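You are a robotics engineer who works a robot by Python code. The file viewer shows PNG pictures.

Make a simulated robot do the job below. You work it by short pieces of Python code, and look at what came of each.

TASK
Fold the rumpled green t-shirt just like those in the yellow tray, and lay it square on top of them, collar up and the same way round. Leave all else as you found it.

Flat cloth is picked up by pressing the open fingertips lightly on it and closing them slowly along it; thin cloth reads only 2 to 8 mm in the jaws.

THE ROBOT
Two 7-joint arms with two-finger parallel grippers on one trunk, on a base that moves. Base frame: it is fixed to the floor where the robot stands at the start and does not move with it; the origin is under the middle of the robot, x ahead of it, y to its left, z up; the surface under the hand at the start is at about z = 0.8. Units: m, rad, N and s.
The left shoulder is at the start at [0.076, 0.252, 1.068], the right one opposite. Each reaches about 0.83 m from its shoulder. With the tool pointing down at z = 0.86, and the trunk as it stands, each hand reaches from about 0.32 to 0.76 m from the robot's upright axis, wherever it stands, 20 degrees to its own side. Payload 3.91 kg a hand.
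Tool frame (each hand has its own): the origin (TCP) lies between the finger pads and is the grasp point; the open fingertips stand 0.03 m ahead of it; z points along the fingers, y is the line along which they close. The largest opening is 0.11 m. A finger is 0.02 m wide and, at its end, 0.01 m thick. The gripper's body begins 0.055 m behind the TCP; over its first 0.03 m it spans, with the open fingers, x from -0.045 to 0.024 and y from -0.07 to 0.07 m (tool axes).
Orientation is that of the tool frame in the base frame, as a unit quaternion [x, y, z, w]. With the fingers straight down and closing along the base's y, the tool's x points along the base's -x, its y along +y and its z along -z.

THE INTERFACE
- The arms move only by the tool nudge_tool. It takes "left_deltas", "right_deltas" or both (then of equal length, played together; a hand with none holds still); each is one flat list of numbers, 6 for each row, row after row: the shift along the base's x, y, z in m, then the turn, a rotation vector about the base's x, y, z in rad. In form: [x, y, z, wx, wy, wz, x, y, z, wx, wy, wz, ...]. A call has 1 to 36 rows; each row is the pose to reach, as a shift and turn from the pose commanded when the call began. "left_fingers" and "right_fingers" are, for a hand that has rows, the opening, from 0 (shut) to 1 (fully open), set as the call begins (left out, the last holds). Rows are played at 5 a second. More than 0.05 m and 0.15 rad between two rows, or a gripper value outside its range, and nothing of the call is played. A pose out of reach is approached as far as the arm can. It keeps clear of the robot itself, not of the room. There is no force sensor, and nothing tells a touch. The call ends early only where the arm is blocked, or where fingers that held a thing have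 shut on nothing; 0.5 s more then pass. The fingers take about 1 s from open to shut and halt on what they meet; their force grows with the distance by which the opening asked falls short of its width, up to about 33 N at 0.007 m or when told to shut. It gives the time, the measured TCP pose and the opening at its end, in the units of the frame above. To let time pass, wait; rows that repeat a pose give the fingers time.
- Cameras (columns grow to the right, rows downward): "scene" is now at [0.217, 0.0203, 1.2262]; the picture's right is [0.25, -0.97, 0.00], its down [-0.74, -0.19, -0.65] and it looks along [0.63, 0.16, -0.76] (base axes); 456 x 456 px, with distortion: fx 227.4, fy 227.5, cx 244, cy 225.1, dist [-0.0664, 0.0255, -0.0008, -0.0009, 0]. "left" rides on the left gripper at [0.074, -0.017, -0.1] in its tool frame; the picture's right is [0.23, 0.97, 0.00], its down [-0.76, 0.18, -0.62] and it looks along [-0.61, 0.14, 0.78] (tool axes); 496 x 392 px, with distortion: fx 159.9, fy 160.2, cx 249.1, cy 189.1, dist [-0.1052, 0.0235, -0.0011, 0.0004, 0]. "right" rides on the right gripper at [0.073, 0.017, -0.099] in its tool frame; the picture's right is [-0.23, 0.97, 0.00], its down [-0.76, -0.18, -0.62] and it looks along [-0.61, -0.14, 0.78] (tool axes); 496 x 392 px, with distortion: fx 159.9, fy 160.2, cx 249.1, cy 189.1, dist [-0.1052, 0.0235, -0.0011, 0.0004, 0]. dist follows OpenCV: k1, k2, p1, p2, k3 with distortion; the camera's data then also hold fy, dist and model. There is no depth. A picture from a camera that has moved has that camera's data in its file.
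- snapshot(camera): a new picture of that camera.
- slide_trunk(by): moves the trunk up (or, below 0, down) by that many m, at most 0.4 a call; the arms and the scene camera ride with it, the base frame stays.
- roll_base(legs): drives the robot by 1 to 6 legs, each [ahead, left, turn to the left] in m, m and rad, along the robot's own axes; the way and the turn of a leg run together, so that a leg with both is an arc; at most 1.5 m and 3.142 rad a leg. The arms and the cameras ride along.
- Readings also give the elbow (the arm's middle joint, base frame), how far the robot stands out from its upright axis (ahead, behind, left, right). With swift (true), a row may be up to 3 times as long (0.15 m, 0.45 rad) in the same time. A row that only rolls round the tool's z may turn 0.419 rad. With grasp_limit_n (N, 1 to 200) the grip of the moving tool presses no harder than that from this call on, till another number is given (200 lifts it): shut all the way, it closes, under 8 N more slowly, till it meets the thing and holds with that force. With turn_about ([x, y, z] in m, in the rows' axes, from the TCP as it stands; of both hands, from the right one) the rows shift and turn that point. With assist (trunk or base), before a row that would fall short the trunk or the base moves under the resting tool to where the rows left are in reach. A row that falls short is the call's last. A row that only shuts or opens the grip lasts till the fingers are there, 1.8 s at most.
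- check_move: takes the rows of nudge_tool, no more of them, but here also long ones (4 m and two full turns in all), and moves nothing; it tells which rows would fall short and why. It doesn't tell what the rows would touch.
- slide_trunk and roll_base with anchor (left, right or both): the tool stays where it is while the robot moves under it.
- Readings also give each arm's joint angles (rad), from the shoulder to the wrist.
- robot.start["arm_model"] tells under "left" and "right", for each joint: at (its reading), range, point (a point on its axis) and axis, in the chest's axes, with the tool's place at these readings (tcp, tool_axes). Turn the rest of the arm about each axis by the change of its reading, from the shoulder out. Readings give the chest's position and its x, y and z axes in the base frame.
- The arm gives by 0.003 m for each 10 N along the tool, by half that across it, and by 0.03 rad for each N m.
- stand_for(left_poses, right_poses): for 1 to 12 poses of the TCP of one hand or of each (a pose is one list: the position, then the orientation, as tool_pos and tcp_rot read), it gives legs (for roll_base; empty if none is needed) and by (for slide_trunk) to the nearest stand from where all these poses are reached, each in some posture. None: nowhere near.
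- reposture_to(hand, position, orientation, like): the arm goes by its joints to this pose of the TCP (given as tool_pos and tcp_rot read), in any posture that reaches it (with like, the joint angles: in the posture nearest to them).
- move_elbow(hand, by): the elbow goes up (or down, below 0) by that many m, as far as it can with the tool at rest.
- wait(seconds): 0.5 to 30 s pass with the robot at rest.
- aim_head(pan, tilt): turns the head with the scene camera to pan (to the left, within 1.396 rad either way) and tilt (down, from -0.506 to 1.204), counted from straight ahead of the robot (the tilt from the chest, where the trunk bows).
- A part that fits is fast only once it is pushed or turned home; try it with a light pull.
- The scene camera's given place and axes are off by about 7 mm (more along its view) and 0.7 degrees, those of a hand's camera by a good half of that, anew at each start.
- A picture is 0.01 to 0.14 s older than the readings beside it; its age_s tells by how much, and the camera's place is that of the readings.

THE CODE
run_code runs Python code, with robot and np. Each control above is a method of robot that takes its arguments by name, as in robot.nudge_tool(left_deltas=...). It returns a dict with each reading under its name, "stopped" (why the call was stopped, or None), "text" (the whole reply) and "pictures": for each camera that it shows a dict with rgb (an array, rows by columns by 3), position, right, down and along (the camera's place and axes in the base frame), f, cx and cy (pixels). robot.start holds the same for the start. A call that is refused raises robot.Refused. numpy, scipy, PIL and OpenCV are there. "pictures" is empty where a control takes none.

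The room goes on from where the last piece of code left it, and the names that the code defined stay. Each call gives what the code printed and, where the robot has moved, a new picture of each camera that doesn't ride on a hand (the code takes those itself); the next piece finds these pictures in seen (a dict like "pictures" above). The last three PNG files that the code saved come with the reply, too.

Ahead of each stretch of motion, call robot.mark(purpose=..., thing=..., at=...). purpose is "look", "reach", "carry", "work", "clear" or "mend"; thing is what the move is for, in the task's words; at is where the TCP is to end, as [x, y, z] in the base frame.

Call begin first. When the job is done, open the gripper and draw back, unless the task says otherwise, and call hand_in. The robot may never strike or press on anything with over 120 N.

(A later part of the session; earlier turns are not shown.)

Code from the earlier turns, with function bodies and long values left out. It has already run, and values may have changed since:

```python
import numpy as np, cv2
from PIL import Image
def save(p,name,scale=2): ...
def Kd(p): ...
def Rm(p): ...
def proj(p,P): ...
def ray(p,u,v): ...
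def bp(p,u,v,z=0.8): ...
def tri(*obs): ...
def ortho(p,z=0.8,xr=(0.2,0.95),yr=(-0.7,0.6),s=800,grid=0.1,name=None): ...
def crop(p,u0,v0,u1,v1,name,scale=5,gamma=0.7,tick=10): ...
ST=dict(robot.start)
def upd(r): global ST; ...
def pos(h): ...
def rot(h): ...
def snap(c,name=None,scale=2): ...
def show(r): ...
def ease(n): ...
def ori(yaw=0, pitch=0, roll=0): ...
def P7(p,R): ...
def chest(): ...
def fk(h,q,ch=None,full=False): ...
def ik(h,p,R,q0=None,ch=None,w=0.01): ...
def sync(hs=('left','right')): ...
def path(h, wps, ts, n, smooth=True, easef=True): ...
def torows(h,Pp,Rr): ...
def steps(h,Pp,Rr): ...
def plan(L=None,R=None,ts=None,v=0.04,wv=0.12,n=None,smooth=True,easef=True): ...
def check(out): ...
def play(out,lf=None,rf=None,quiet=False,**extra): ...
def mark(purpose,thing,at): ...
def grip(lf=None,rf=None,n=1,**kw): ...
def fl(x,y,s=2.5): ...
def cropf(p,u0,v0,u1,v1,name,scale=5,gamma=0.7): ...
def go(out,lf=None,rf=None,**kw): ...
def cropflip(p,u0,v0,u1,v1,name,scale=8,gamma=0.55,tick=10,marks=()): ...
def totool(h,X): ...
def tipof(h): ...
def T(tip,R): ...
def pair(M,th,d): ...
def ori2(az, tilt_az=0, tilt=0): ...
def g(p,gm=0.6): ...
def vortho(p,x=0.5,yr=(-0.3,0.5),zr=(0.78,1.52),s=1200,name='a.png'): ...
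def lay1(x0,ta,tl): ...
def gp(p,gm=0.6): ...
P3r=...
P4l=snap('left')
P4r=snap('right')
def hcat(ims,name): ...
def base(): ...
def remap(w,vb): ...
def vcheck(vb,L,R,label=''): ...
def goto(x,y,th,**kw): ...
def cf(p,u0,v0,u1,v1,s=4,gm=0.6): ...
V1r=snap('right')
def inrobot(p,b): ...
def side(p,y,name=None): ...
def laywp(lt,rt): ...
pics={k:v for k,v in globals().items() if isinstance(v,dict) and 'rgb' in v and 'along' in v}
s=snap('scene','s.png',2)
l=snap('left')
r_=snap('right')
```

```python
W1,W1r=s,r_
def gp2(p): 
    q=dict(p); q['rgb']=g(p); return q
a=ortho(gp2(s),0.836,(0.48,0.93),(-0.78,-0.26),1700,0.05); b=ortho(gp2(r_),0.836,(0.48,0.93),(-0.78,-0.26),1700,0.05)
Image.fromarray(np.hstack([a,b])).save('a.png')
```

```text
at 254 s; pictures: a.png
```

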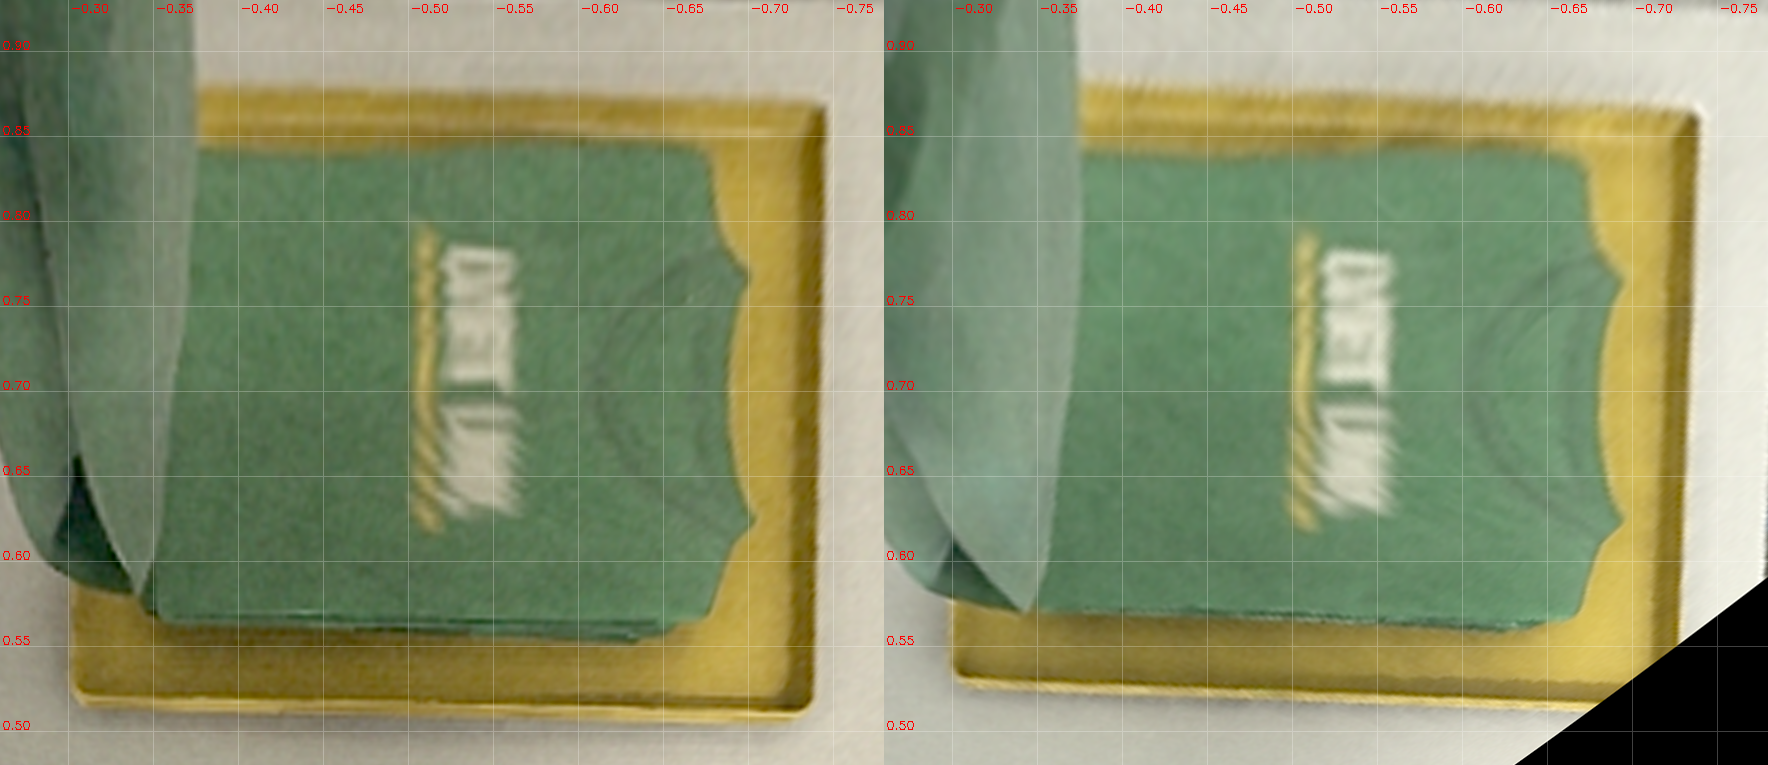

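```python
L=[T([0.808,-0.353,1.185],ori2(0,-12,26))]
R=[T([0.587,-0.353,1.185],ori2(0,68,32))]
out=plan(L=L,R=R,v=0.02); 
vcheck((0.18,-0.52,-8.3),L,R,'after')
mark('carry','folded green t-shirt to the stack in the yellow tray',L[-1][0])
r=go(out)
if r:
    r=goto(0.18,-0.52,np.degrees(base()[2]),anchor='both')
    print(r['text'][:300])
print(tipof('left'),tipof('right'),ST['stands out'],ST['head pan, tilt'])
s=snap('scene','s.png',2); l=snap('left'); r_=snap('right')
Image.fromarray(np.hstack([g(l),g(r_)])).resize((1984,784),Image.BICUBIC).save('h.png')
```

```text
after [ 0.18 -0.52 -0.14] every row is in reach
check: 2 rows; every row is in reach
t 255.3 stopped None
left [ 0.7945 -0.3508  1.2118] w 0.0072 z [ 0.43 -0.09 -0.9 ] y [ 0.02  1.   -0.09] q [ 2.35  0.36 -1.54  1.21  1.52 -1.53  1.  ] elb [ 0.54 -0.09  1.29]
right [ 0.5813 -0.3685  1.2098] w 0.0062 z [ 0.2   0.49 -0.85] y [-0.05  0.87  0.49] q [ 1.99  0.14 -0.97  1.7  -1.59  1.62 -1.74] elb [ 0.48 -0.71  1.2 ]
chest [0.1764, -0.3843, 1.1802] base [0.1389, -0.382, -0.145]
t 261.1 stopped stopped in leg 1: the robot was blocked (the scanner: something stands in the base's way); the commanded pose is now the measured one
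left [ 0.7947 -0.3515  1.212 ] w 0.0072 z [ 0.43 -0.09 -0.9 ] y [ 0.02  1.   -0.09] q [ 2.37  0.66 -1.52  1.51  1.54 -1.56  1.  ] elb [ 0.54 -0.1   1.28]
right [ 0.5812 -0.3694  1.2098] w 0.0062 z [ 0.19  0.49 -0.85] y [-0.05  0.87  0.49] q [ 2.06 -0.09 -1.04  1.59 -1.66  1.57 -1.61] elb [ 0.52 -0.73  1.22]
chest [0.2053, -0.4828, 1.1805] base [0.1675, -0.4799, -0.142]
time: 261.1
left_tool_pos: [0.7947, -0.3515, 1.212]
left_tcp_rot: [0.0, 0.974, -0.048, 0.222]
left_width: 0.0072
left_joint angles: [2.367, 0.658, -1.52, 1.506, 1.539, -1.559, 0.998]
left_elbow: [0.543, -0.0959, 1.2819]
right_tool_pos: [0.5812, -0.3694, 1.2098]
right_tcp_rot: [0.0, 0.961, 0.256, 0.1
[ 0.80767026 -0.35430438  1.18509446] [ 0.58702798 -0.35462808  1.18434759] [0.62, 0.28, 0.5, 0.31] [0.152, 0.798]
at 261 s; pictures: scene, s.png, h.png
```

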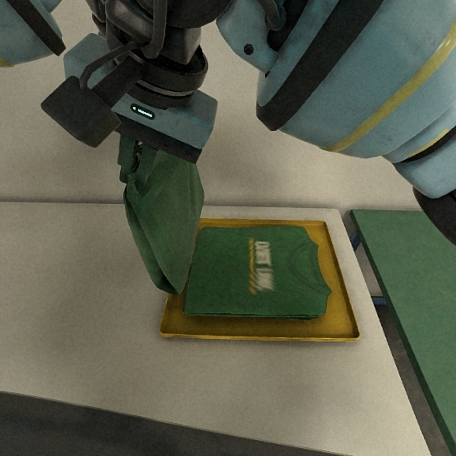

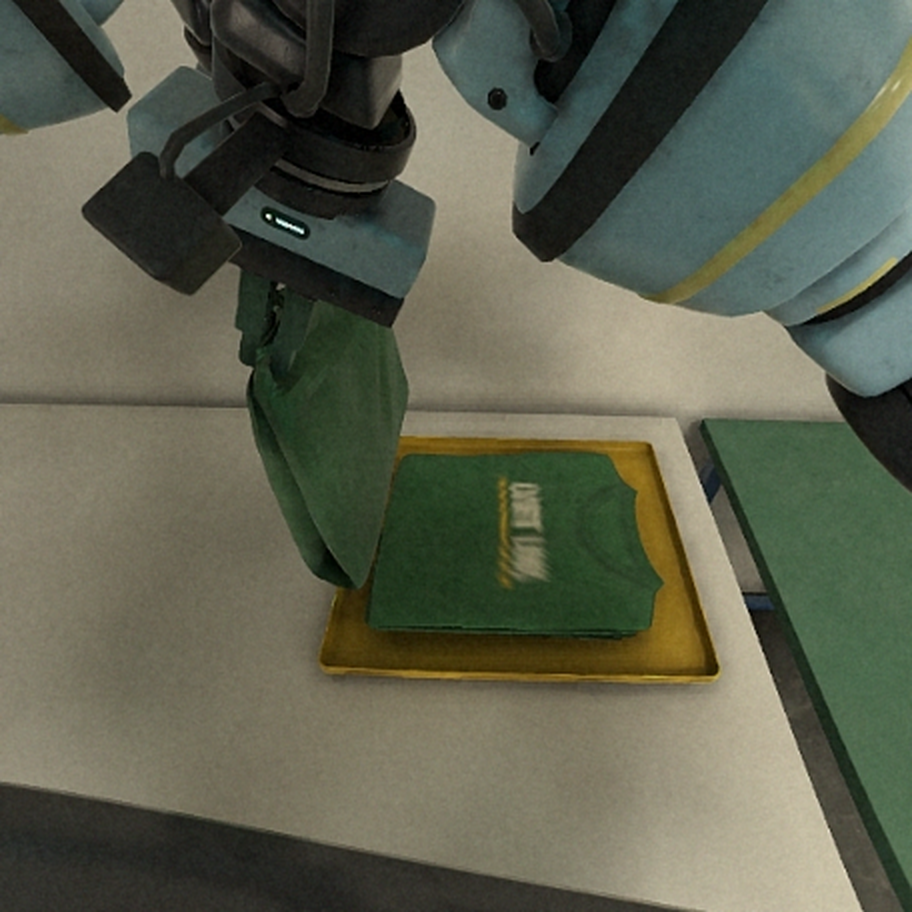

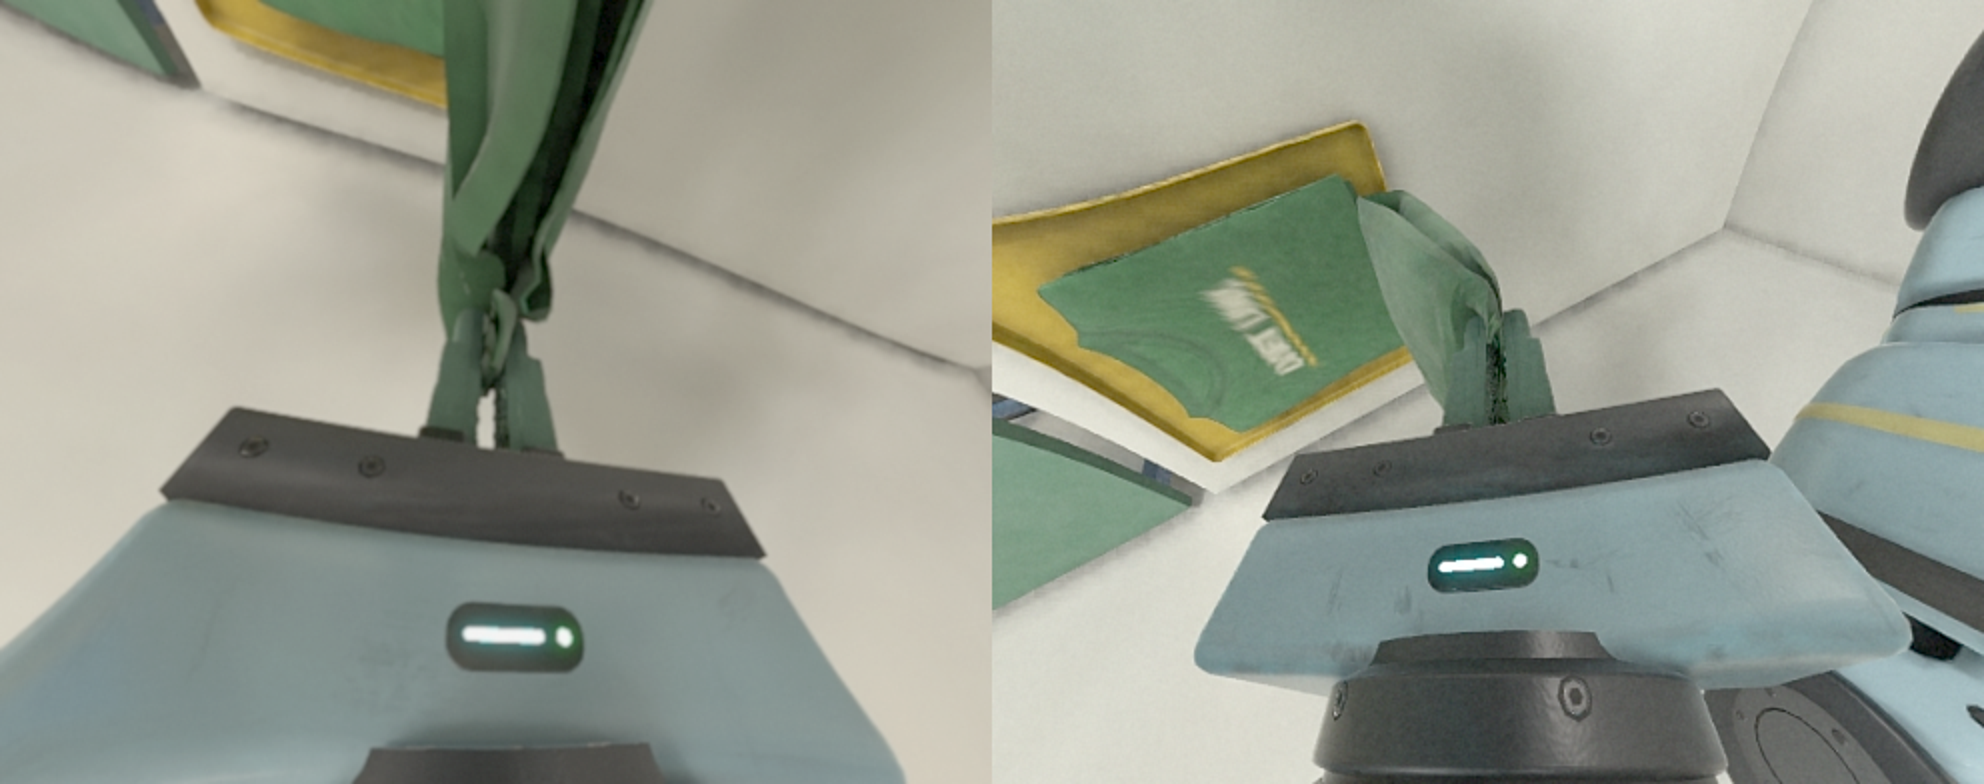

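```python
W2,W2r=s,r_
print(r['text'])
a=ortho(gp2(s),0.836,(0.48,0.93),(-0.78,-0.26),1700,0.05); b=ortho(gp2(r_),0.836,(0.48,0.93),(-0.78,-0.26),1700,0.05)
Image.fromarray(np.hstack([a,b])).save('a.png')
crop(s,110,130,230,310,'b.png',6)
for lt in [(25,22),(0,30),(-15,30),(-30,30),(-20,40)]:
    L=[T([0.81,-0.43,1.07],ori2(0,-10,26)),T([0.81,-0.54,0.96],ori2(0,lt[0]/2,(26+lt[1])/2)),T([0.81,-0.645,0.855],ori2(0,*lt))]
    R=[T([0.589,-0.43,1.07],ori2(0,65,30)),T([0.589,-0.54,0.96],ori2(0,65,28)),T([0.589,-0.645,0.855],ori2(0,60,28))]
    print(lt); check(plan(L=L,R=R))
```

```text
time: 261.1
left_tool_pos: [0.7947, -0.3515, 1.212]
left_tcp_rot: [0.0, 0.974, -0.048, 0.222]
left_width: 0.0072
left_joint angles: [2.367, 0.658, -1.52, 1.506, 1.539, -1.559, 0.998]
left_elbow: [0.543, -0.0959, 1.2819]
right_tool_pos: [0.5812, -0.3694, 1.2098]
right_tcp_rot: [0.0, 0.961, 0.256, 0.101]
right_width: 0.0062
right_joint angles: [2.059, -0.087, -1.04, 1.59, -1.663, 1.567, -1.613]
right_elbow: [0.5179, -0.7279, 1.2161]
trunk travel left (down, up): [-0.433, 0.082]
robot x, y, heading: [0.1675, -0.4799, -0.142]
stands out: [0.62, 0.28, 0.5, 0.31]
chest position: [0.2053, -0.4828, 1.1805]
chest axes: [[0.9099, -0.1345, -0.3923], [0.1462, 0.9893, 0.0], [0.3881, -0.0573, 0.9198]]
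head pan, tilt: [0.152, 0.798]
stopped in leg 1: the robot was blocked (the scanner: something stands in the base's way); the commanded pose is now the measured one
(25, 22)
check: 13 rows; left hand would fall short: row 12, 13 (row 12: the arm would meet the robot's body; short by 0.023 m and 0.017 rad; no clear posture reaches the last pose from here; it does with the base 0.1 m ahead and 0.0 to the left; it does with the tool turned by [-0.332, -0.349, -0.192] rad about the base axes; with assist the robot looks for a place from which the rows are in reach)
(0, 30)
check: 13 rows; every row is in reach
(-15, 30)
check: 12 rows; every row is in reach
(-30, 30)
check: 12 rows; every row is in reach
(-20, 40)
check: 12 rows; every row is in reach
at 261 s; pictures: scene, a.png, b.png
```

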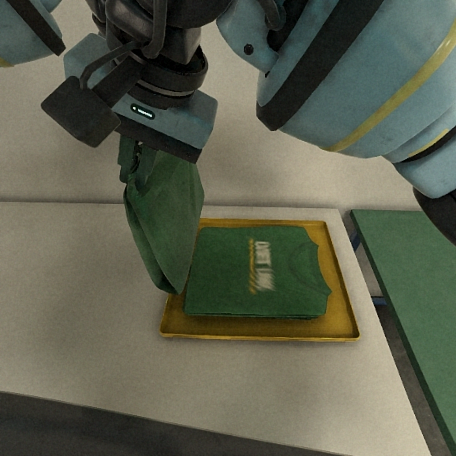

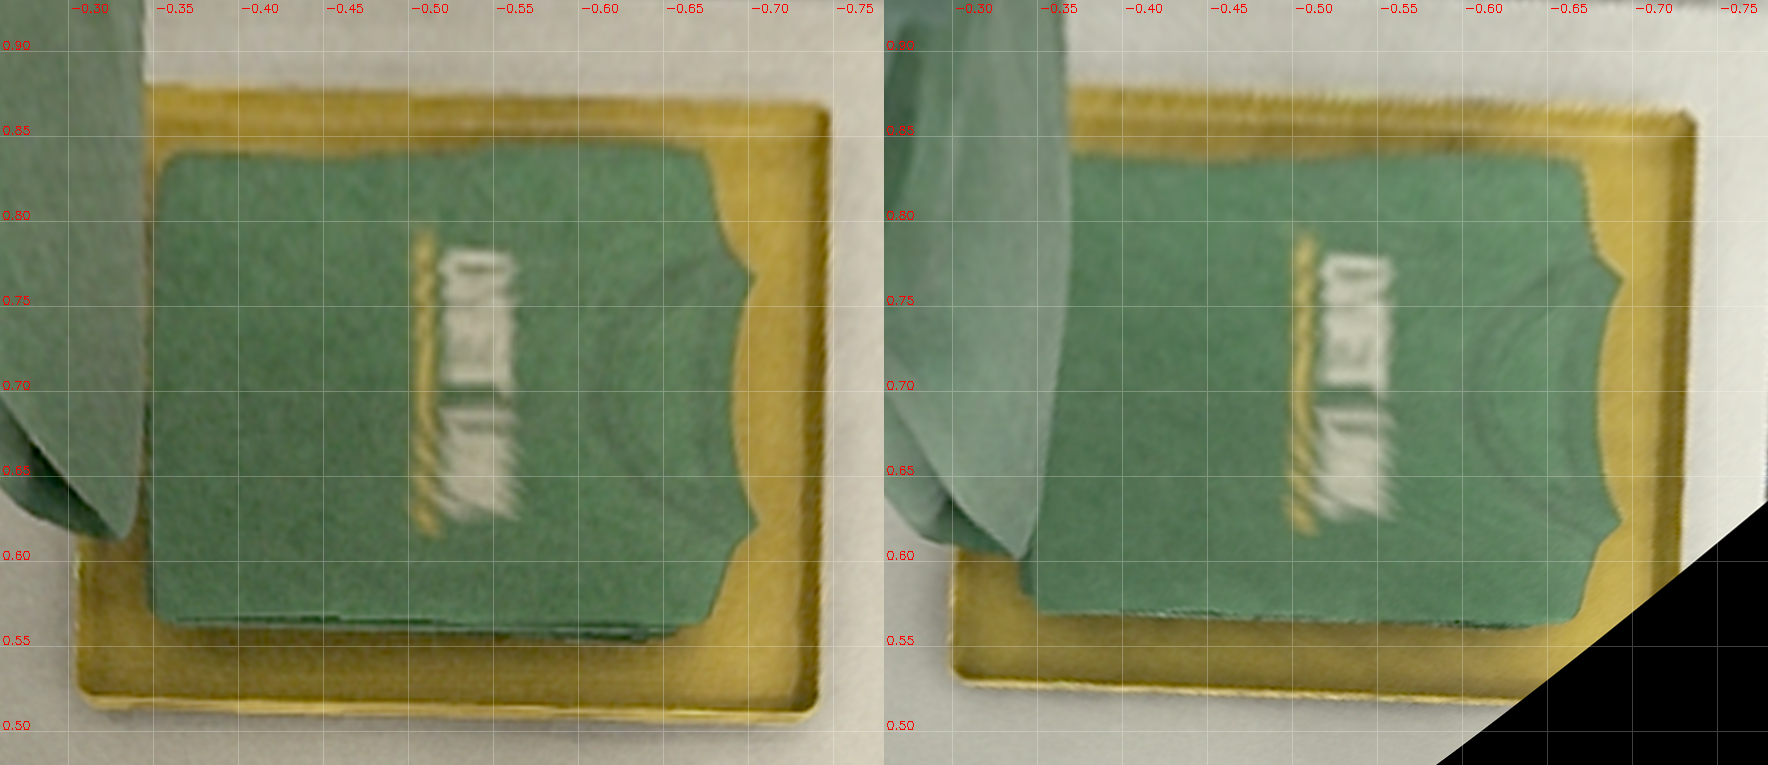

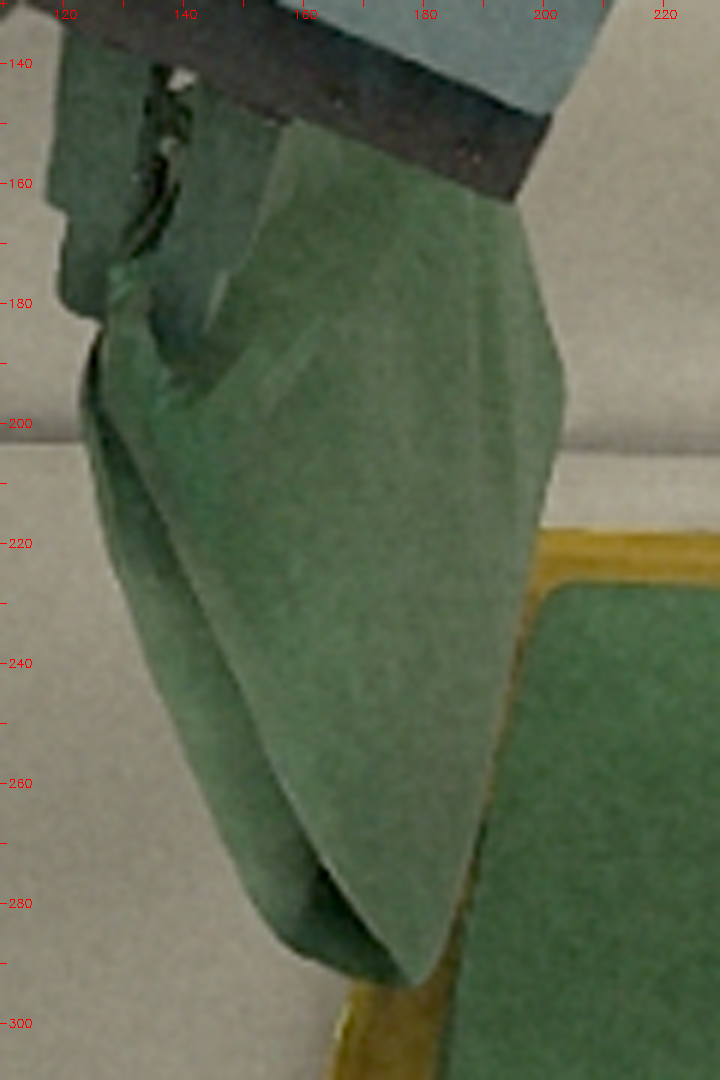

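```python
def lay(l0,l1,l2,l3,yend=-0.64,xl=0.813,xr=0.593):
    L=[T([xl,-0.365,1.14],ori2(0,*l0)),T([xl,-0.44,1.055],ori2(0,*l1)),T([xl,-0.54,0.955],ori2(0,*l2)),T([xl,yend,0.858],ori2(0,*l3))]
    R=[T([xr,-0.365,1.14],ori2(0,90,25)),T([xr,-0.44,1.055],ori2(0,90,28)),T([xr,-0.54,0.955],ori2(0,85,30)),T([xr,yend,0.858],ori2(0,80,30))]
    return L,R
for o in [((0,0),(0,5),(0,15),(0,28)),((0,8),(0,8),(0,15),(0,28)),((0,14),(0,12),(0,15),(0,25)),((-60,12),(-40,12),(0,15),(10,28)),((0,8),(0,8),(10,18),(20,32)),((0,8),(0,8),(10,18),(20,40))]:
    L,R=lay(*o); print(o); check(plan(L=L,R=R))
```

```text
((0, 0), (0, 5), (0, 15), (0, 28))
check: 18 rows; every row is in reach
((0, 8), (0, 8), (0, 15), (0, 28))
check: 15 rows; every row is in reach
((0, 14), (0, 12), (0, 15), (0, 25))
check: 14 rows; every row is in reach
((-60, 12), (-40, 12), (0, 15), (10, 28))
check: 17 rows; every row is in reach
((0, 8), (0, 8), (10, 18), (20, 32))
check: 15 rows; left hand would fall short: row 14, 15 (row 14: the arm would meet the robot's body; short by 0.009 m and 0.017 rad; no clear posture reaches the last pose from here; it does with the base 0.1 m ahead and 0.0 to the left; it does with the tool turned by [-0.454, 0.017, -0.262] rad about the base axes; with assist the robot looks for a place from which the rows are in reach)
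((0, 8), (0, 8), (10, 18), (20, 40))
check: 15 rows; left hand would fall short: row 14, 15 (row 14: the arm would meet the robot's body; short by 0.009 m and 0.017 rad; no clear posture reaches the last pose from here; it does with the base 0.1 m ahead and 0.0 to the left; it does with the tool turned by [-0.14, -0.175, -0.157] rad about the base axes; with assist the robot looks for a place from which the rows are in reach)
at 261 s; pictures: scene
```

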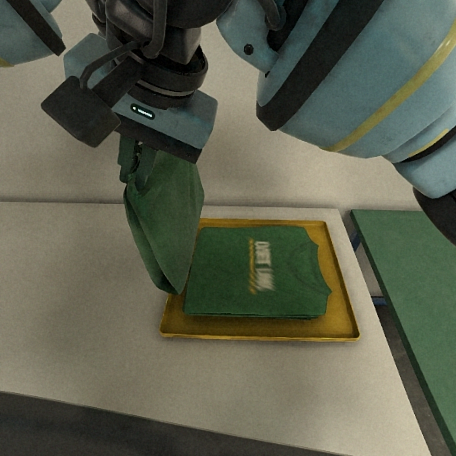

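```python
L,R=lay((0,3),(0,5),(0,15),(0,28))
mark('carry','folded green t-shirt onto the stack in the yellow tray',L[0][0])
r=go(plan(L=L[:1],R=R[:1],v=0.02,wv=0.08))
print(tipof('left'),tipof('right'))
s=snap('scene'); l=snap('left'); r_=snap('right'); W3,W3r,W3l=s,r_,l
Image.fromarray(np.hstack([g(l),g(r_)])).resize((1984,784),Image.BICUBIC).save('h.png')
a=ortho(gp2(s),0.836,(0.48,0.93),(-0.68,-0.16),1700,0.05); b=ortho(gp2(r_),0.836,(0.48,0.93),(-0.68,-0.16),1700,0.05)
Image.fromarray(np.hstack([a,b])).save('a.png')
print(s['position'],r_['position'])
```

```text
check: 6 rows; every row is in reach
t 263.5 stopped None
left [ 0.8111 -0.3648  1.1696] w 0.0072 z [ 0.05 -0.   -1.  ] y [0. 1. 0.] q [ 2.29  0.41 -1.55  1.03  1.7  -1.81  0.78] elb [ 0.57 -0.18  1.27]
right [ 0.593  -0.3779  1.1675] w 0.0062 z [ 0.    0.42 -0.91] y [0.   0.91 0.42] q [ 2.   -0.11 -1.07  1.45 -1.54  1.64 -1.71] elb [ 0.52 -0.72  1.19]
chest [0.2053, -0.4828, 1.1805] base [0.1675, -0.4799, -0.142]
[ 0.81271881 -0.36480324  1.13964371] [ 0.59307157 -0.3652414   1.14030157]
[ 0.3518 -0.4913  1.3447] [ 0.519  -0.4054  1.265 ]
at 264 s; pictures: scene, h.png, a.png
```

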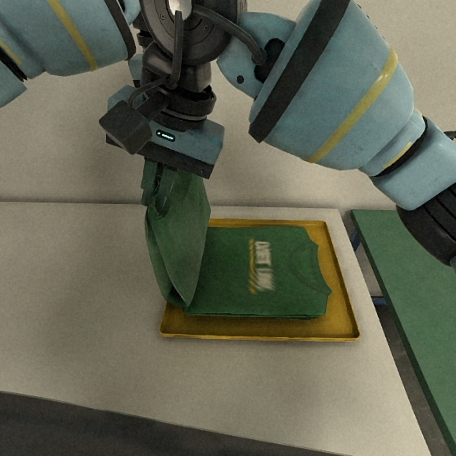

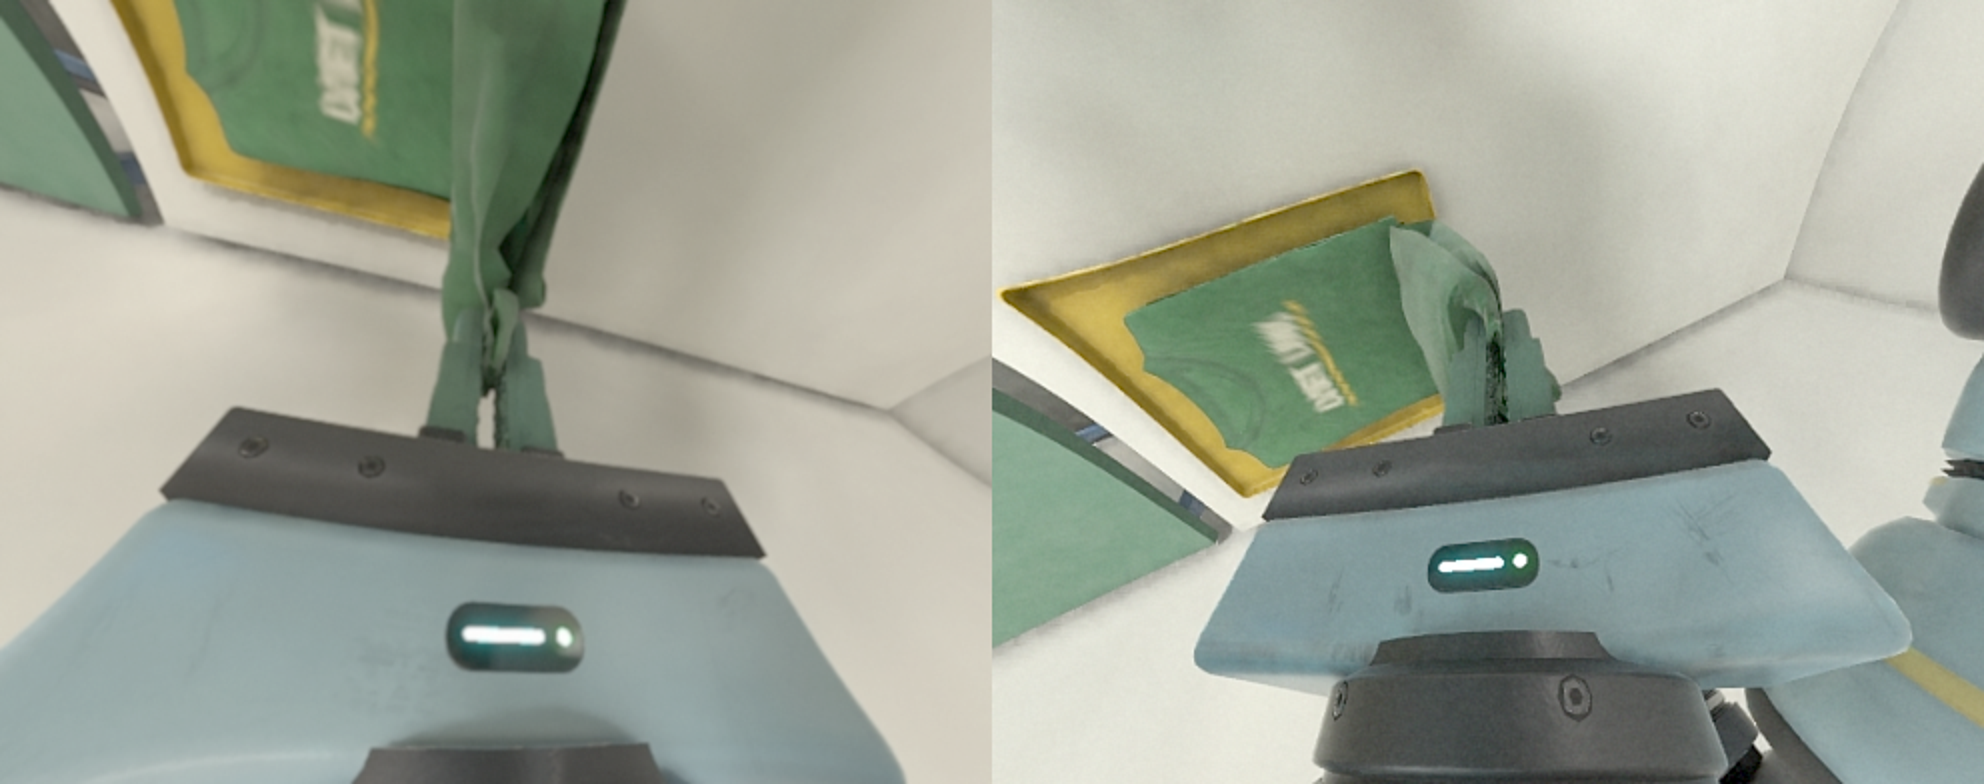

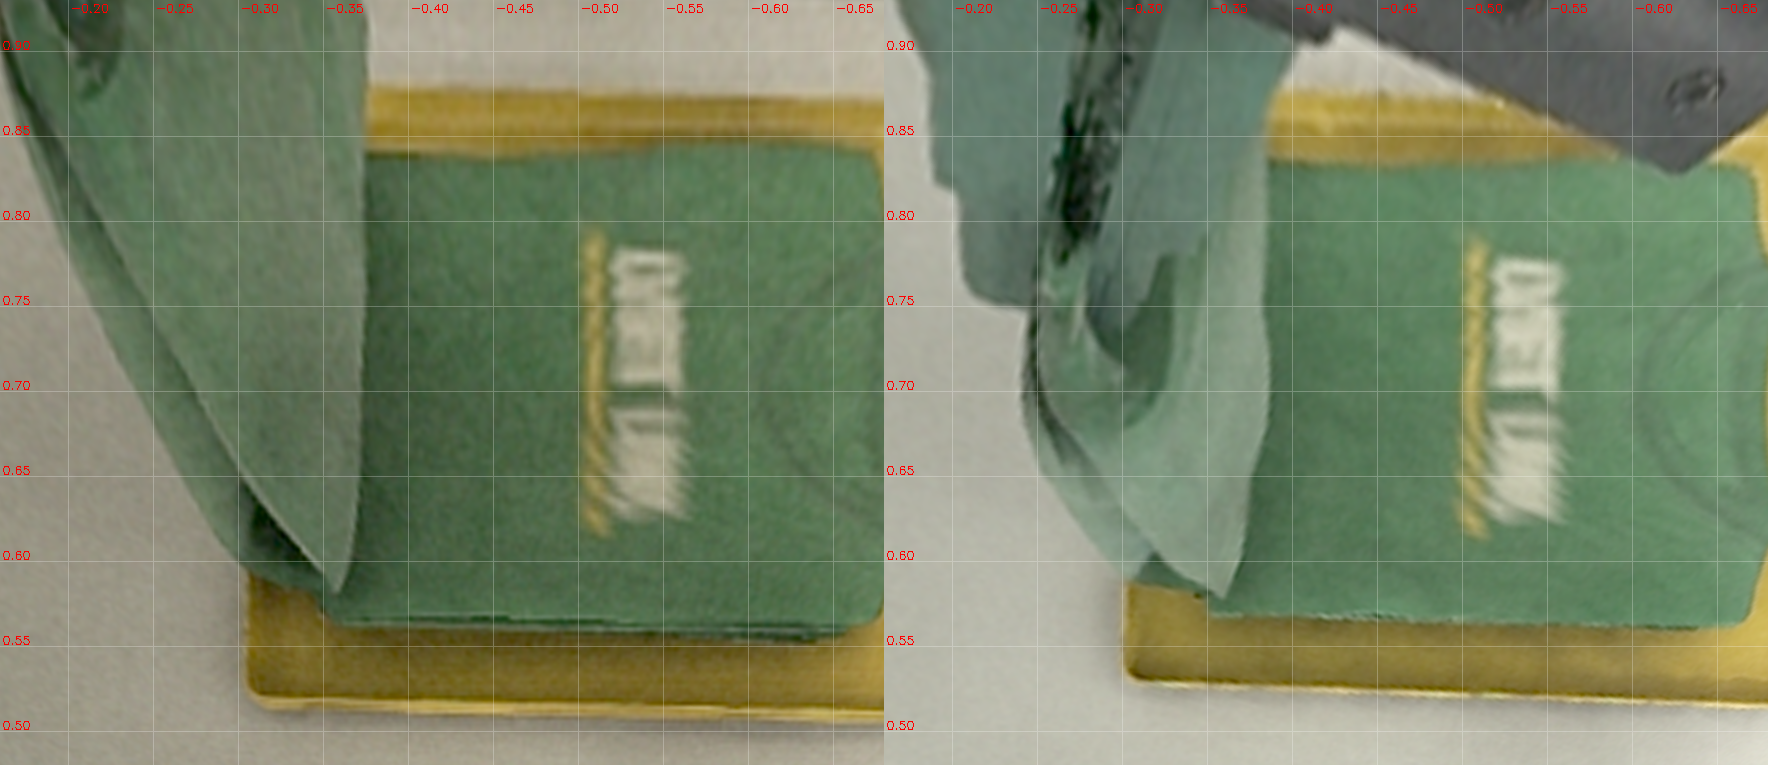

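```python
xl,xr=0.809,0.589
L=[T([xl-0.003,-0.370,1.118],ori2(0,0,3)),T([xl-0.002,-0.43,1.06],ori2(0,0,5)),T([xl+0.001,-0.55,0.948],ori2(0,10,14))]
R=[T([xr-0.003,-0.370,1.118],ori2(0,90,25)),T([xr-0.002,-0.43,1.06],ori2(0,90,28)),T([xr+0.001,-0.55,0.948],ori2(0,90,30))]
mark('carry','folded green t-shirt onto the stack in the yellow tray',[0.80,-0.64,0.885])
r=go(plan(L=L,R=R,v=0.016,wv=0.08))
print(tipof('left'),tipof('right'))
s=snap('scene','s.png'); l=snap('left'); r_=snap('right'); W4,W4r,W4l=s,r_,l
Image.fromarray(np.hstack([g(l),g(r_)])).resize((1984,784),Image.BICUBIC).save('h.png')
a=ortho(gp2(s),0.845,(0.48,0.93),(-0.78,-0.26),1400,0.05); b=ortho(gp2(r_),0.845,(0.48,0.93),(-0.78,-0.26),1400,0.05); c=ortho(gp2(l),0.845,(0.48,0.93),(-0.78,-0.26),1400,0.05)
Image.fromarray(np.hstack([a,b,c])).save('a.png')
```

```text
check: 19 rows; every row is in reach
t 267.8 stopped None
left [ 0.8031 -0.5513  0.9773] w 0.0072 z [ 0.24  0.04 -0.97] y [-0.01  1.    0.04] q [ 2.01  0.04 -1.7   0.98  1.44 -1.42  1.11] elb [ 0.59 -0.3   1.18]
right [ 0.59   -0.5654  0.9748] w 0.0062 z [-0.    0.5  -0.87] y [0.   0.87 0.5 ] q [ 1.52  0.52 -1.13  1.94 -1.66  1.41 -1.99] elb [ 0.44 -0.92  1.05]
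chest [0.2049, -0.4827, 1.1812] base [0.1675, -0.4799, -0.142]
[ 0.81030681 -0.55004175  0.94820569] [ 0.58988405 -0.55044219  0.94879518]
at 268 s; pictures: scene, s.png, h.png
```

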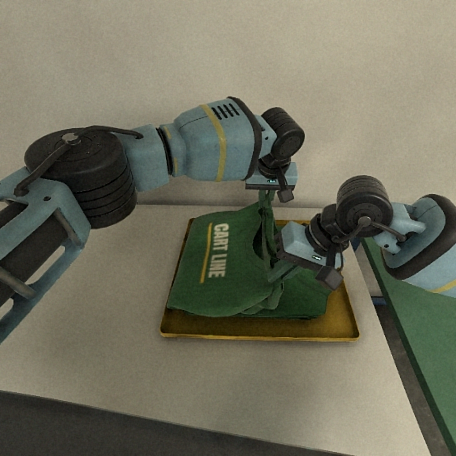

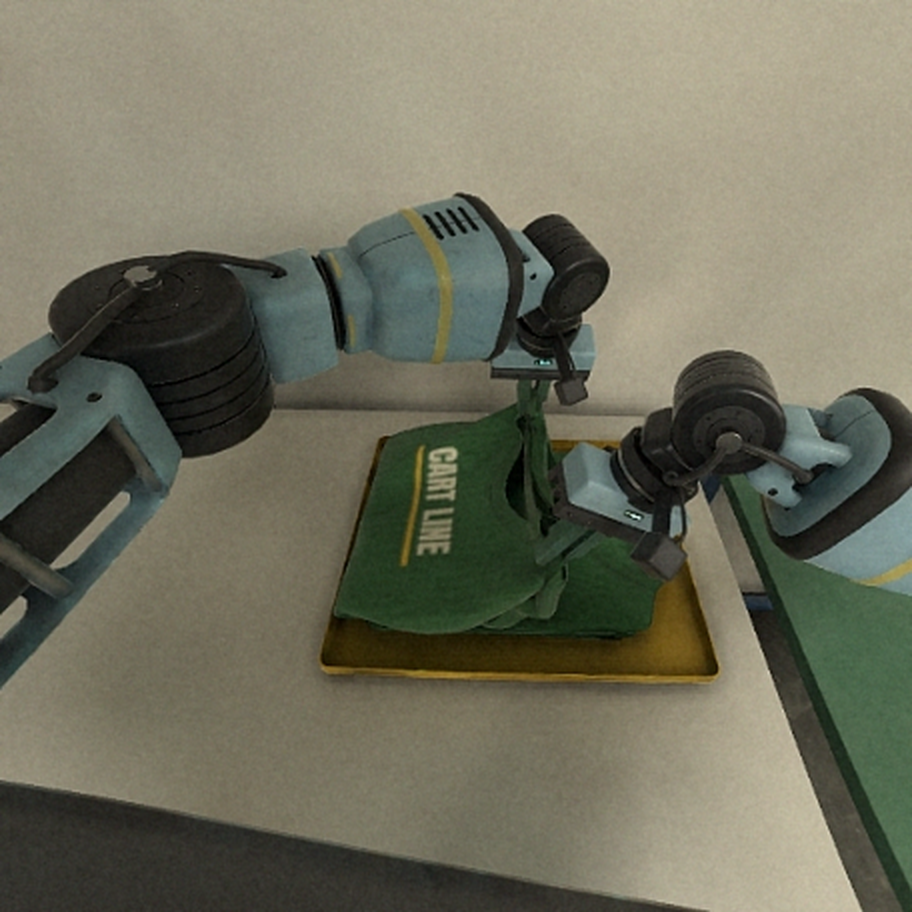

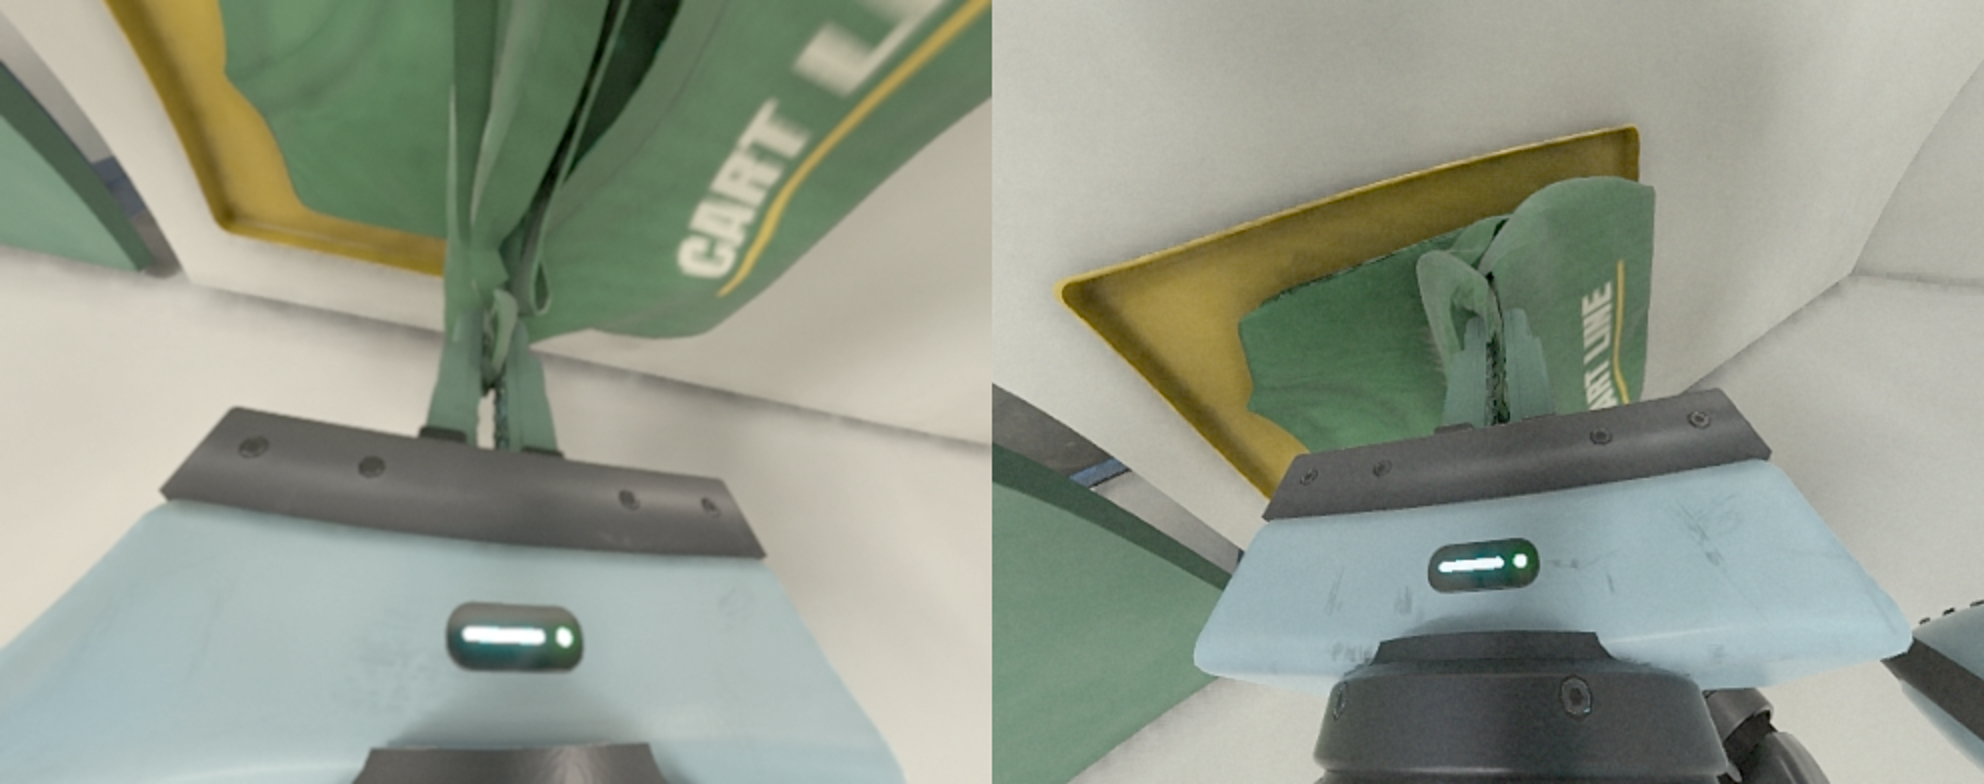

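View a.png

```text
The path a.png is not an absolute path, it should start with `/`. Maybe you meant /a.png?
```

```python
Image.fromarray(np.hstack([a,b,c])).save('a.png')
crop(s,150,190,300,340,'b.png',6,0.6)
crop(r_,190,50,350,210,'c.png',6)
```

```text
at 268 s; pictures: b.png, c.png
```

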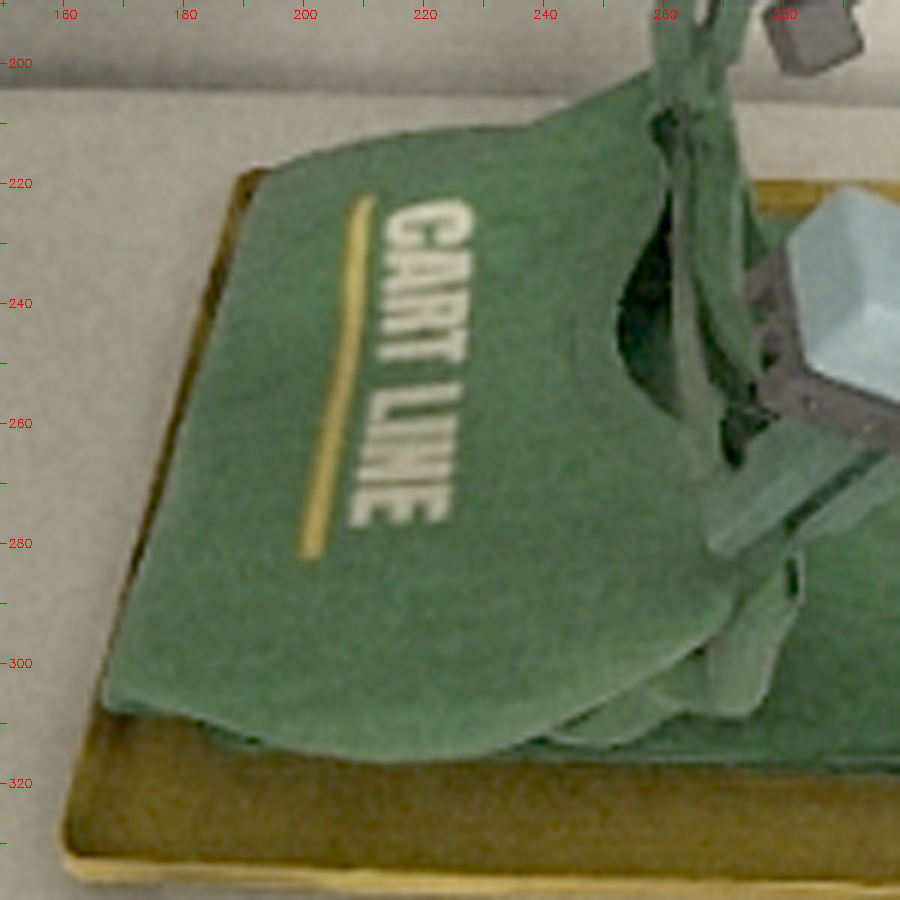

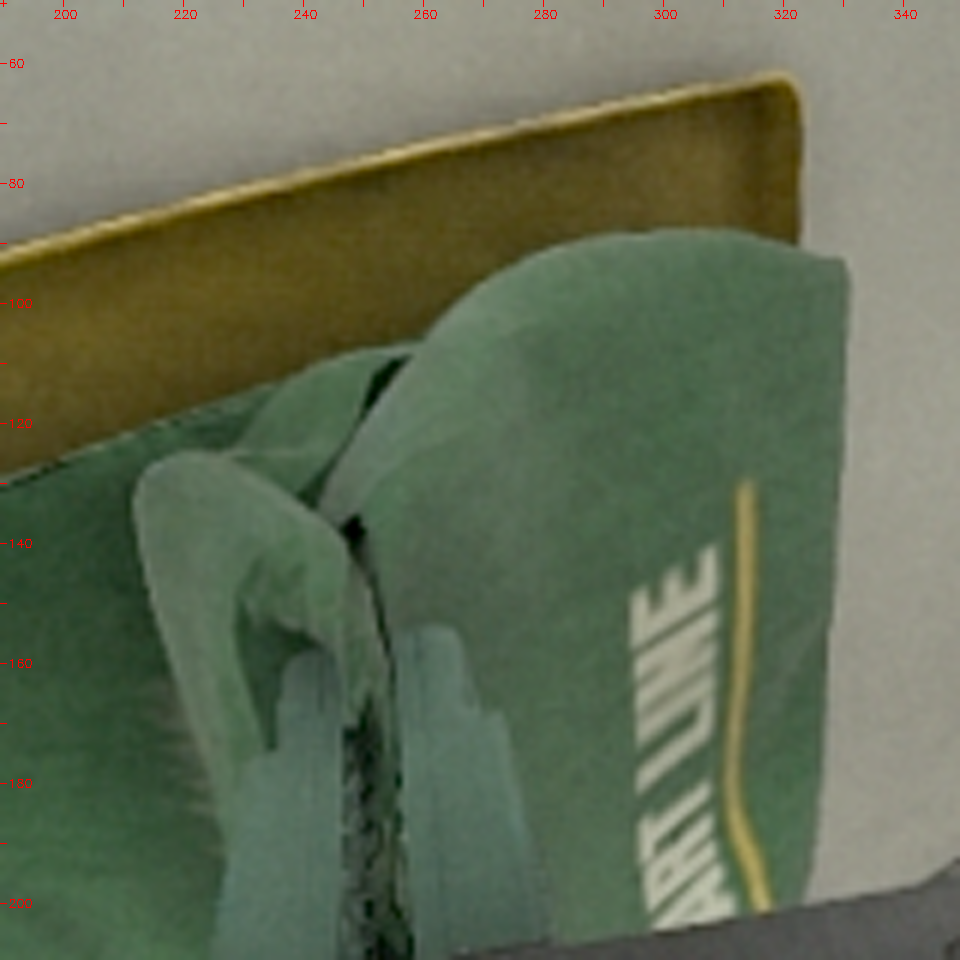

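```python
print('corner',tri((s,167,306),(r_,331,93)))
print('bar near',tri((s,201.5,282.5),(r_,313.5,130)))
print('bar far',tri((s,210.5,222),(l,360,148)))
for z in (0.845,0.86):
    print(z,'corner',bp(s,167,306,z),bp(r_,331,93,z),'farcorner',bp(s,193,218,z),'bar',bp(s,201.5,282.5,z),bp(s,210.5,222,z))
Image.fromarray(np.hstack([a,b])).save('a.png')
```

```text
corner (array([ 0.58111685, -0.31243045,  0.84852286]), [0.004733253874315897, 0.00473325387431567])
bar near (array([ 0.62329565, -0.391244  ,  0.87786487]), [0.0019949365316123, 0.0019949365316121164])
bar far (array([ 0.80355146, -0.39562349,  0.88778475]), [0.004420584777557325, 0.004420584777557188])
0.845 corner [ 0.57756133 -0.31252678  0.845     ] [ 0.58708122 -0.30440332  0.845     ] farcorner [ 0.86989362 -0.32647485  0.845     ] bar [ 0.63994259 -0.38445858  0.845     ] [ 0.85219362 -0.38423643  0.845     ]
0.86 corner [ 0.57078163 -0.31788355  0.86      ] [ 0.58236704 -0.32417855  0.86      ] farcorner [ 0.85435446 -0.33141368  0.86      ] bar [ 0.63129369 -0.38765998  0.86      ] [ 0.83718482 -0.38744448  0.86      ]
at 268 s; pictures: a.png
```

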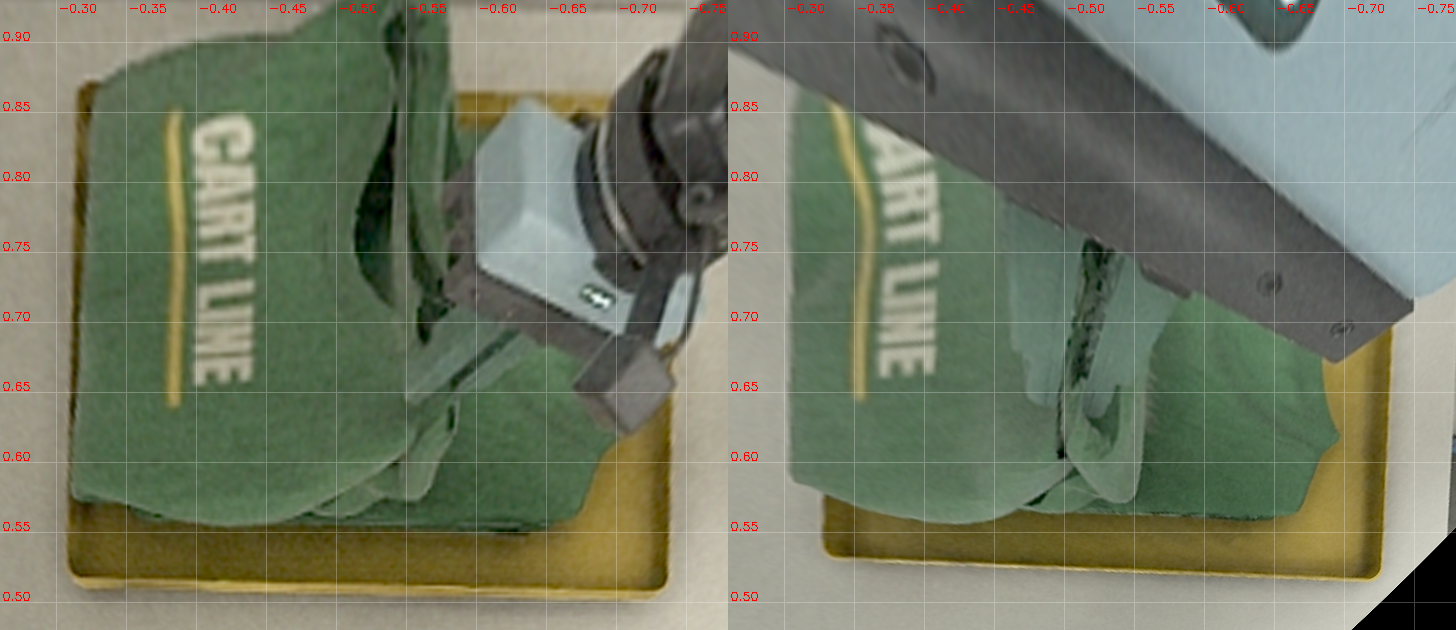

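```python
pics={k:v for k,v in globals().items() if isinstance(v,dict) and 'rgb' in v and 'along' in v and v['rgb'].shape[1]==456}
ks=list(pics); print(len(ks),ks)
ims=[]
for k in ks:
    im=cv2.resize(g(pics[k]),(240,240)); cv2.putText(im,k,(4,20),0,0.7,(255,0,0),2); ims.append(im)
while len(ims)%8: ims.append(np.zeros((240,240,3),np.uint8))
Image.fromarray(np.vstack([np.hstack(ims[i:i+8]) for i in range(0,len(ims),8)])).save('a.png')
```

```text
35 ['s', 'T1', 'B', 'H1', 'H2', 'H3', 'H4', 'H7', 'H11', 'H13', 'G1', 'J1', 'J2', 'M1', 'M2', 'N1', 'N2', 'N3', 'O1', 'O2', 'P3', 'P4', 'Q1', 'Q2', 'R0', 'R1', 'S3', 'S4', 'U3', 'U4', 'U5', 'W1', 'W2', 'W3', 'W4']
at 268 s; pictures: a.png
```

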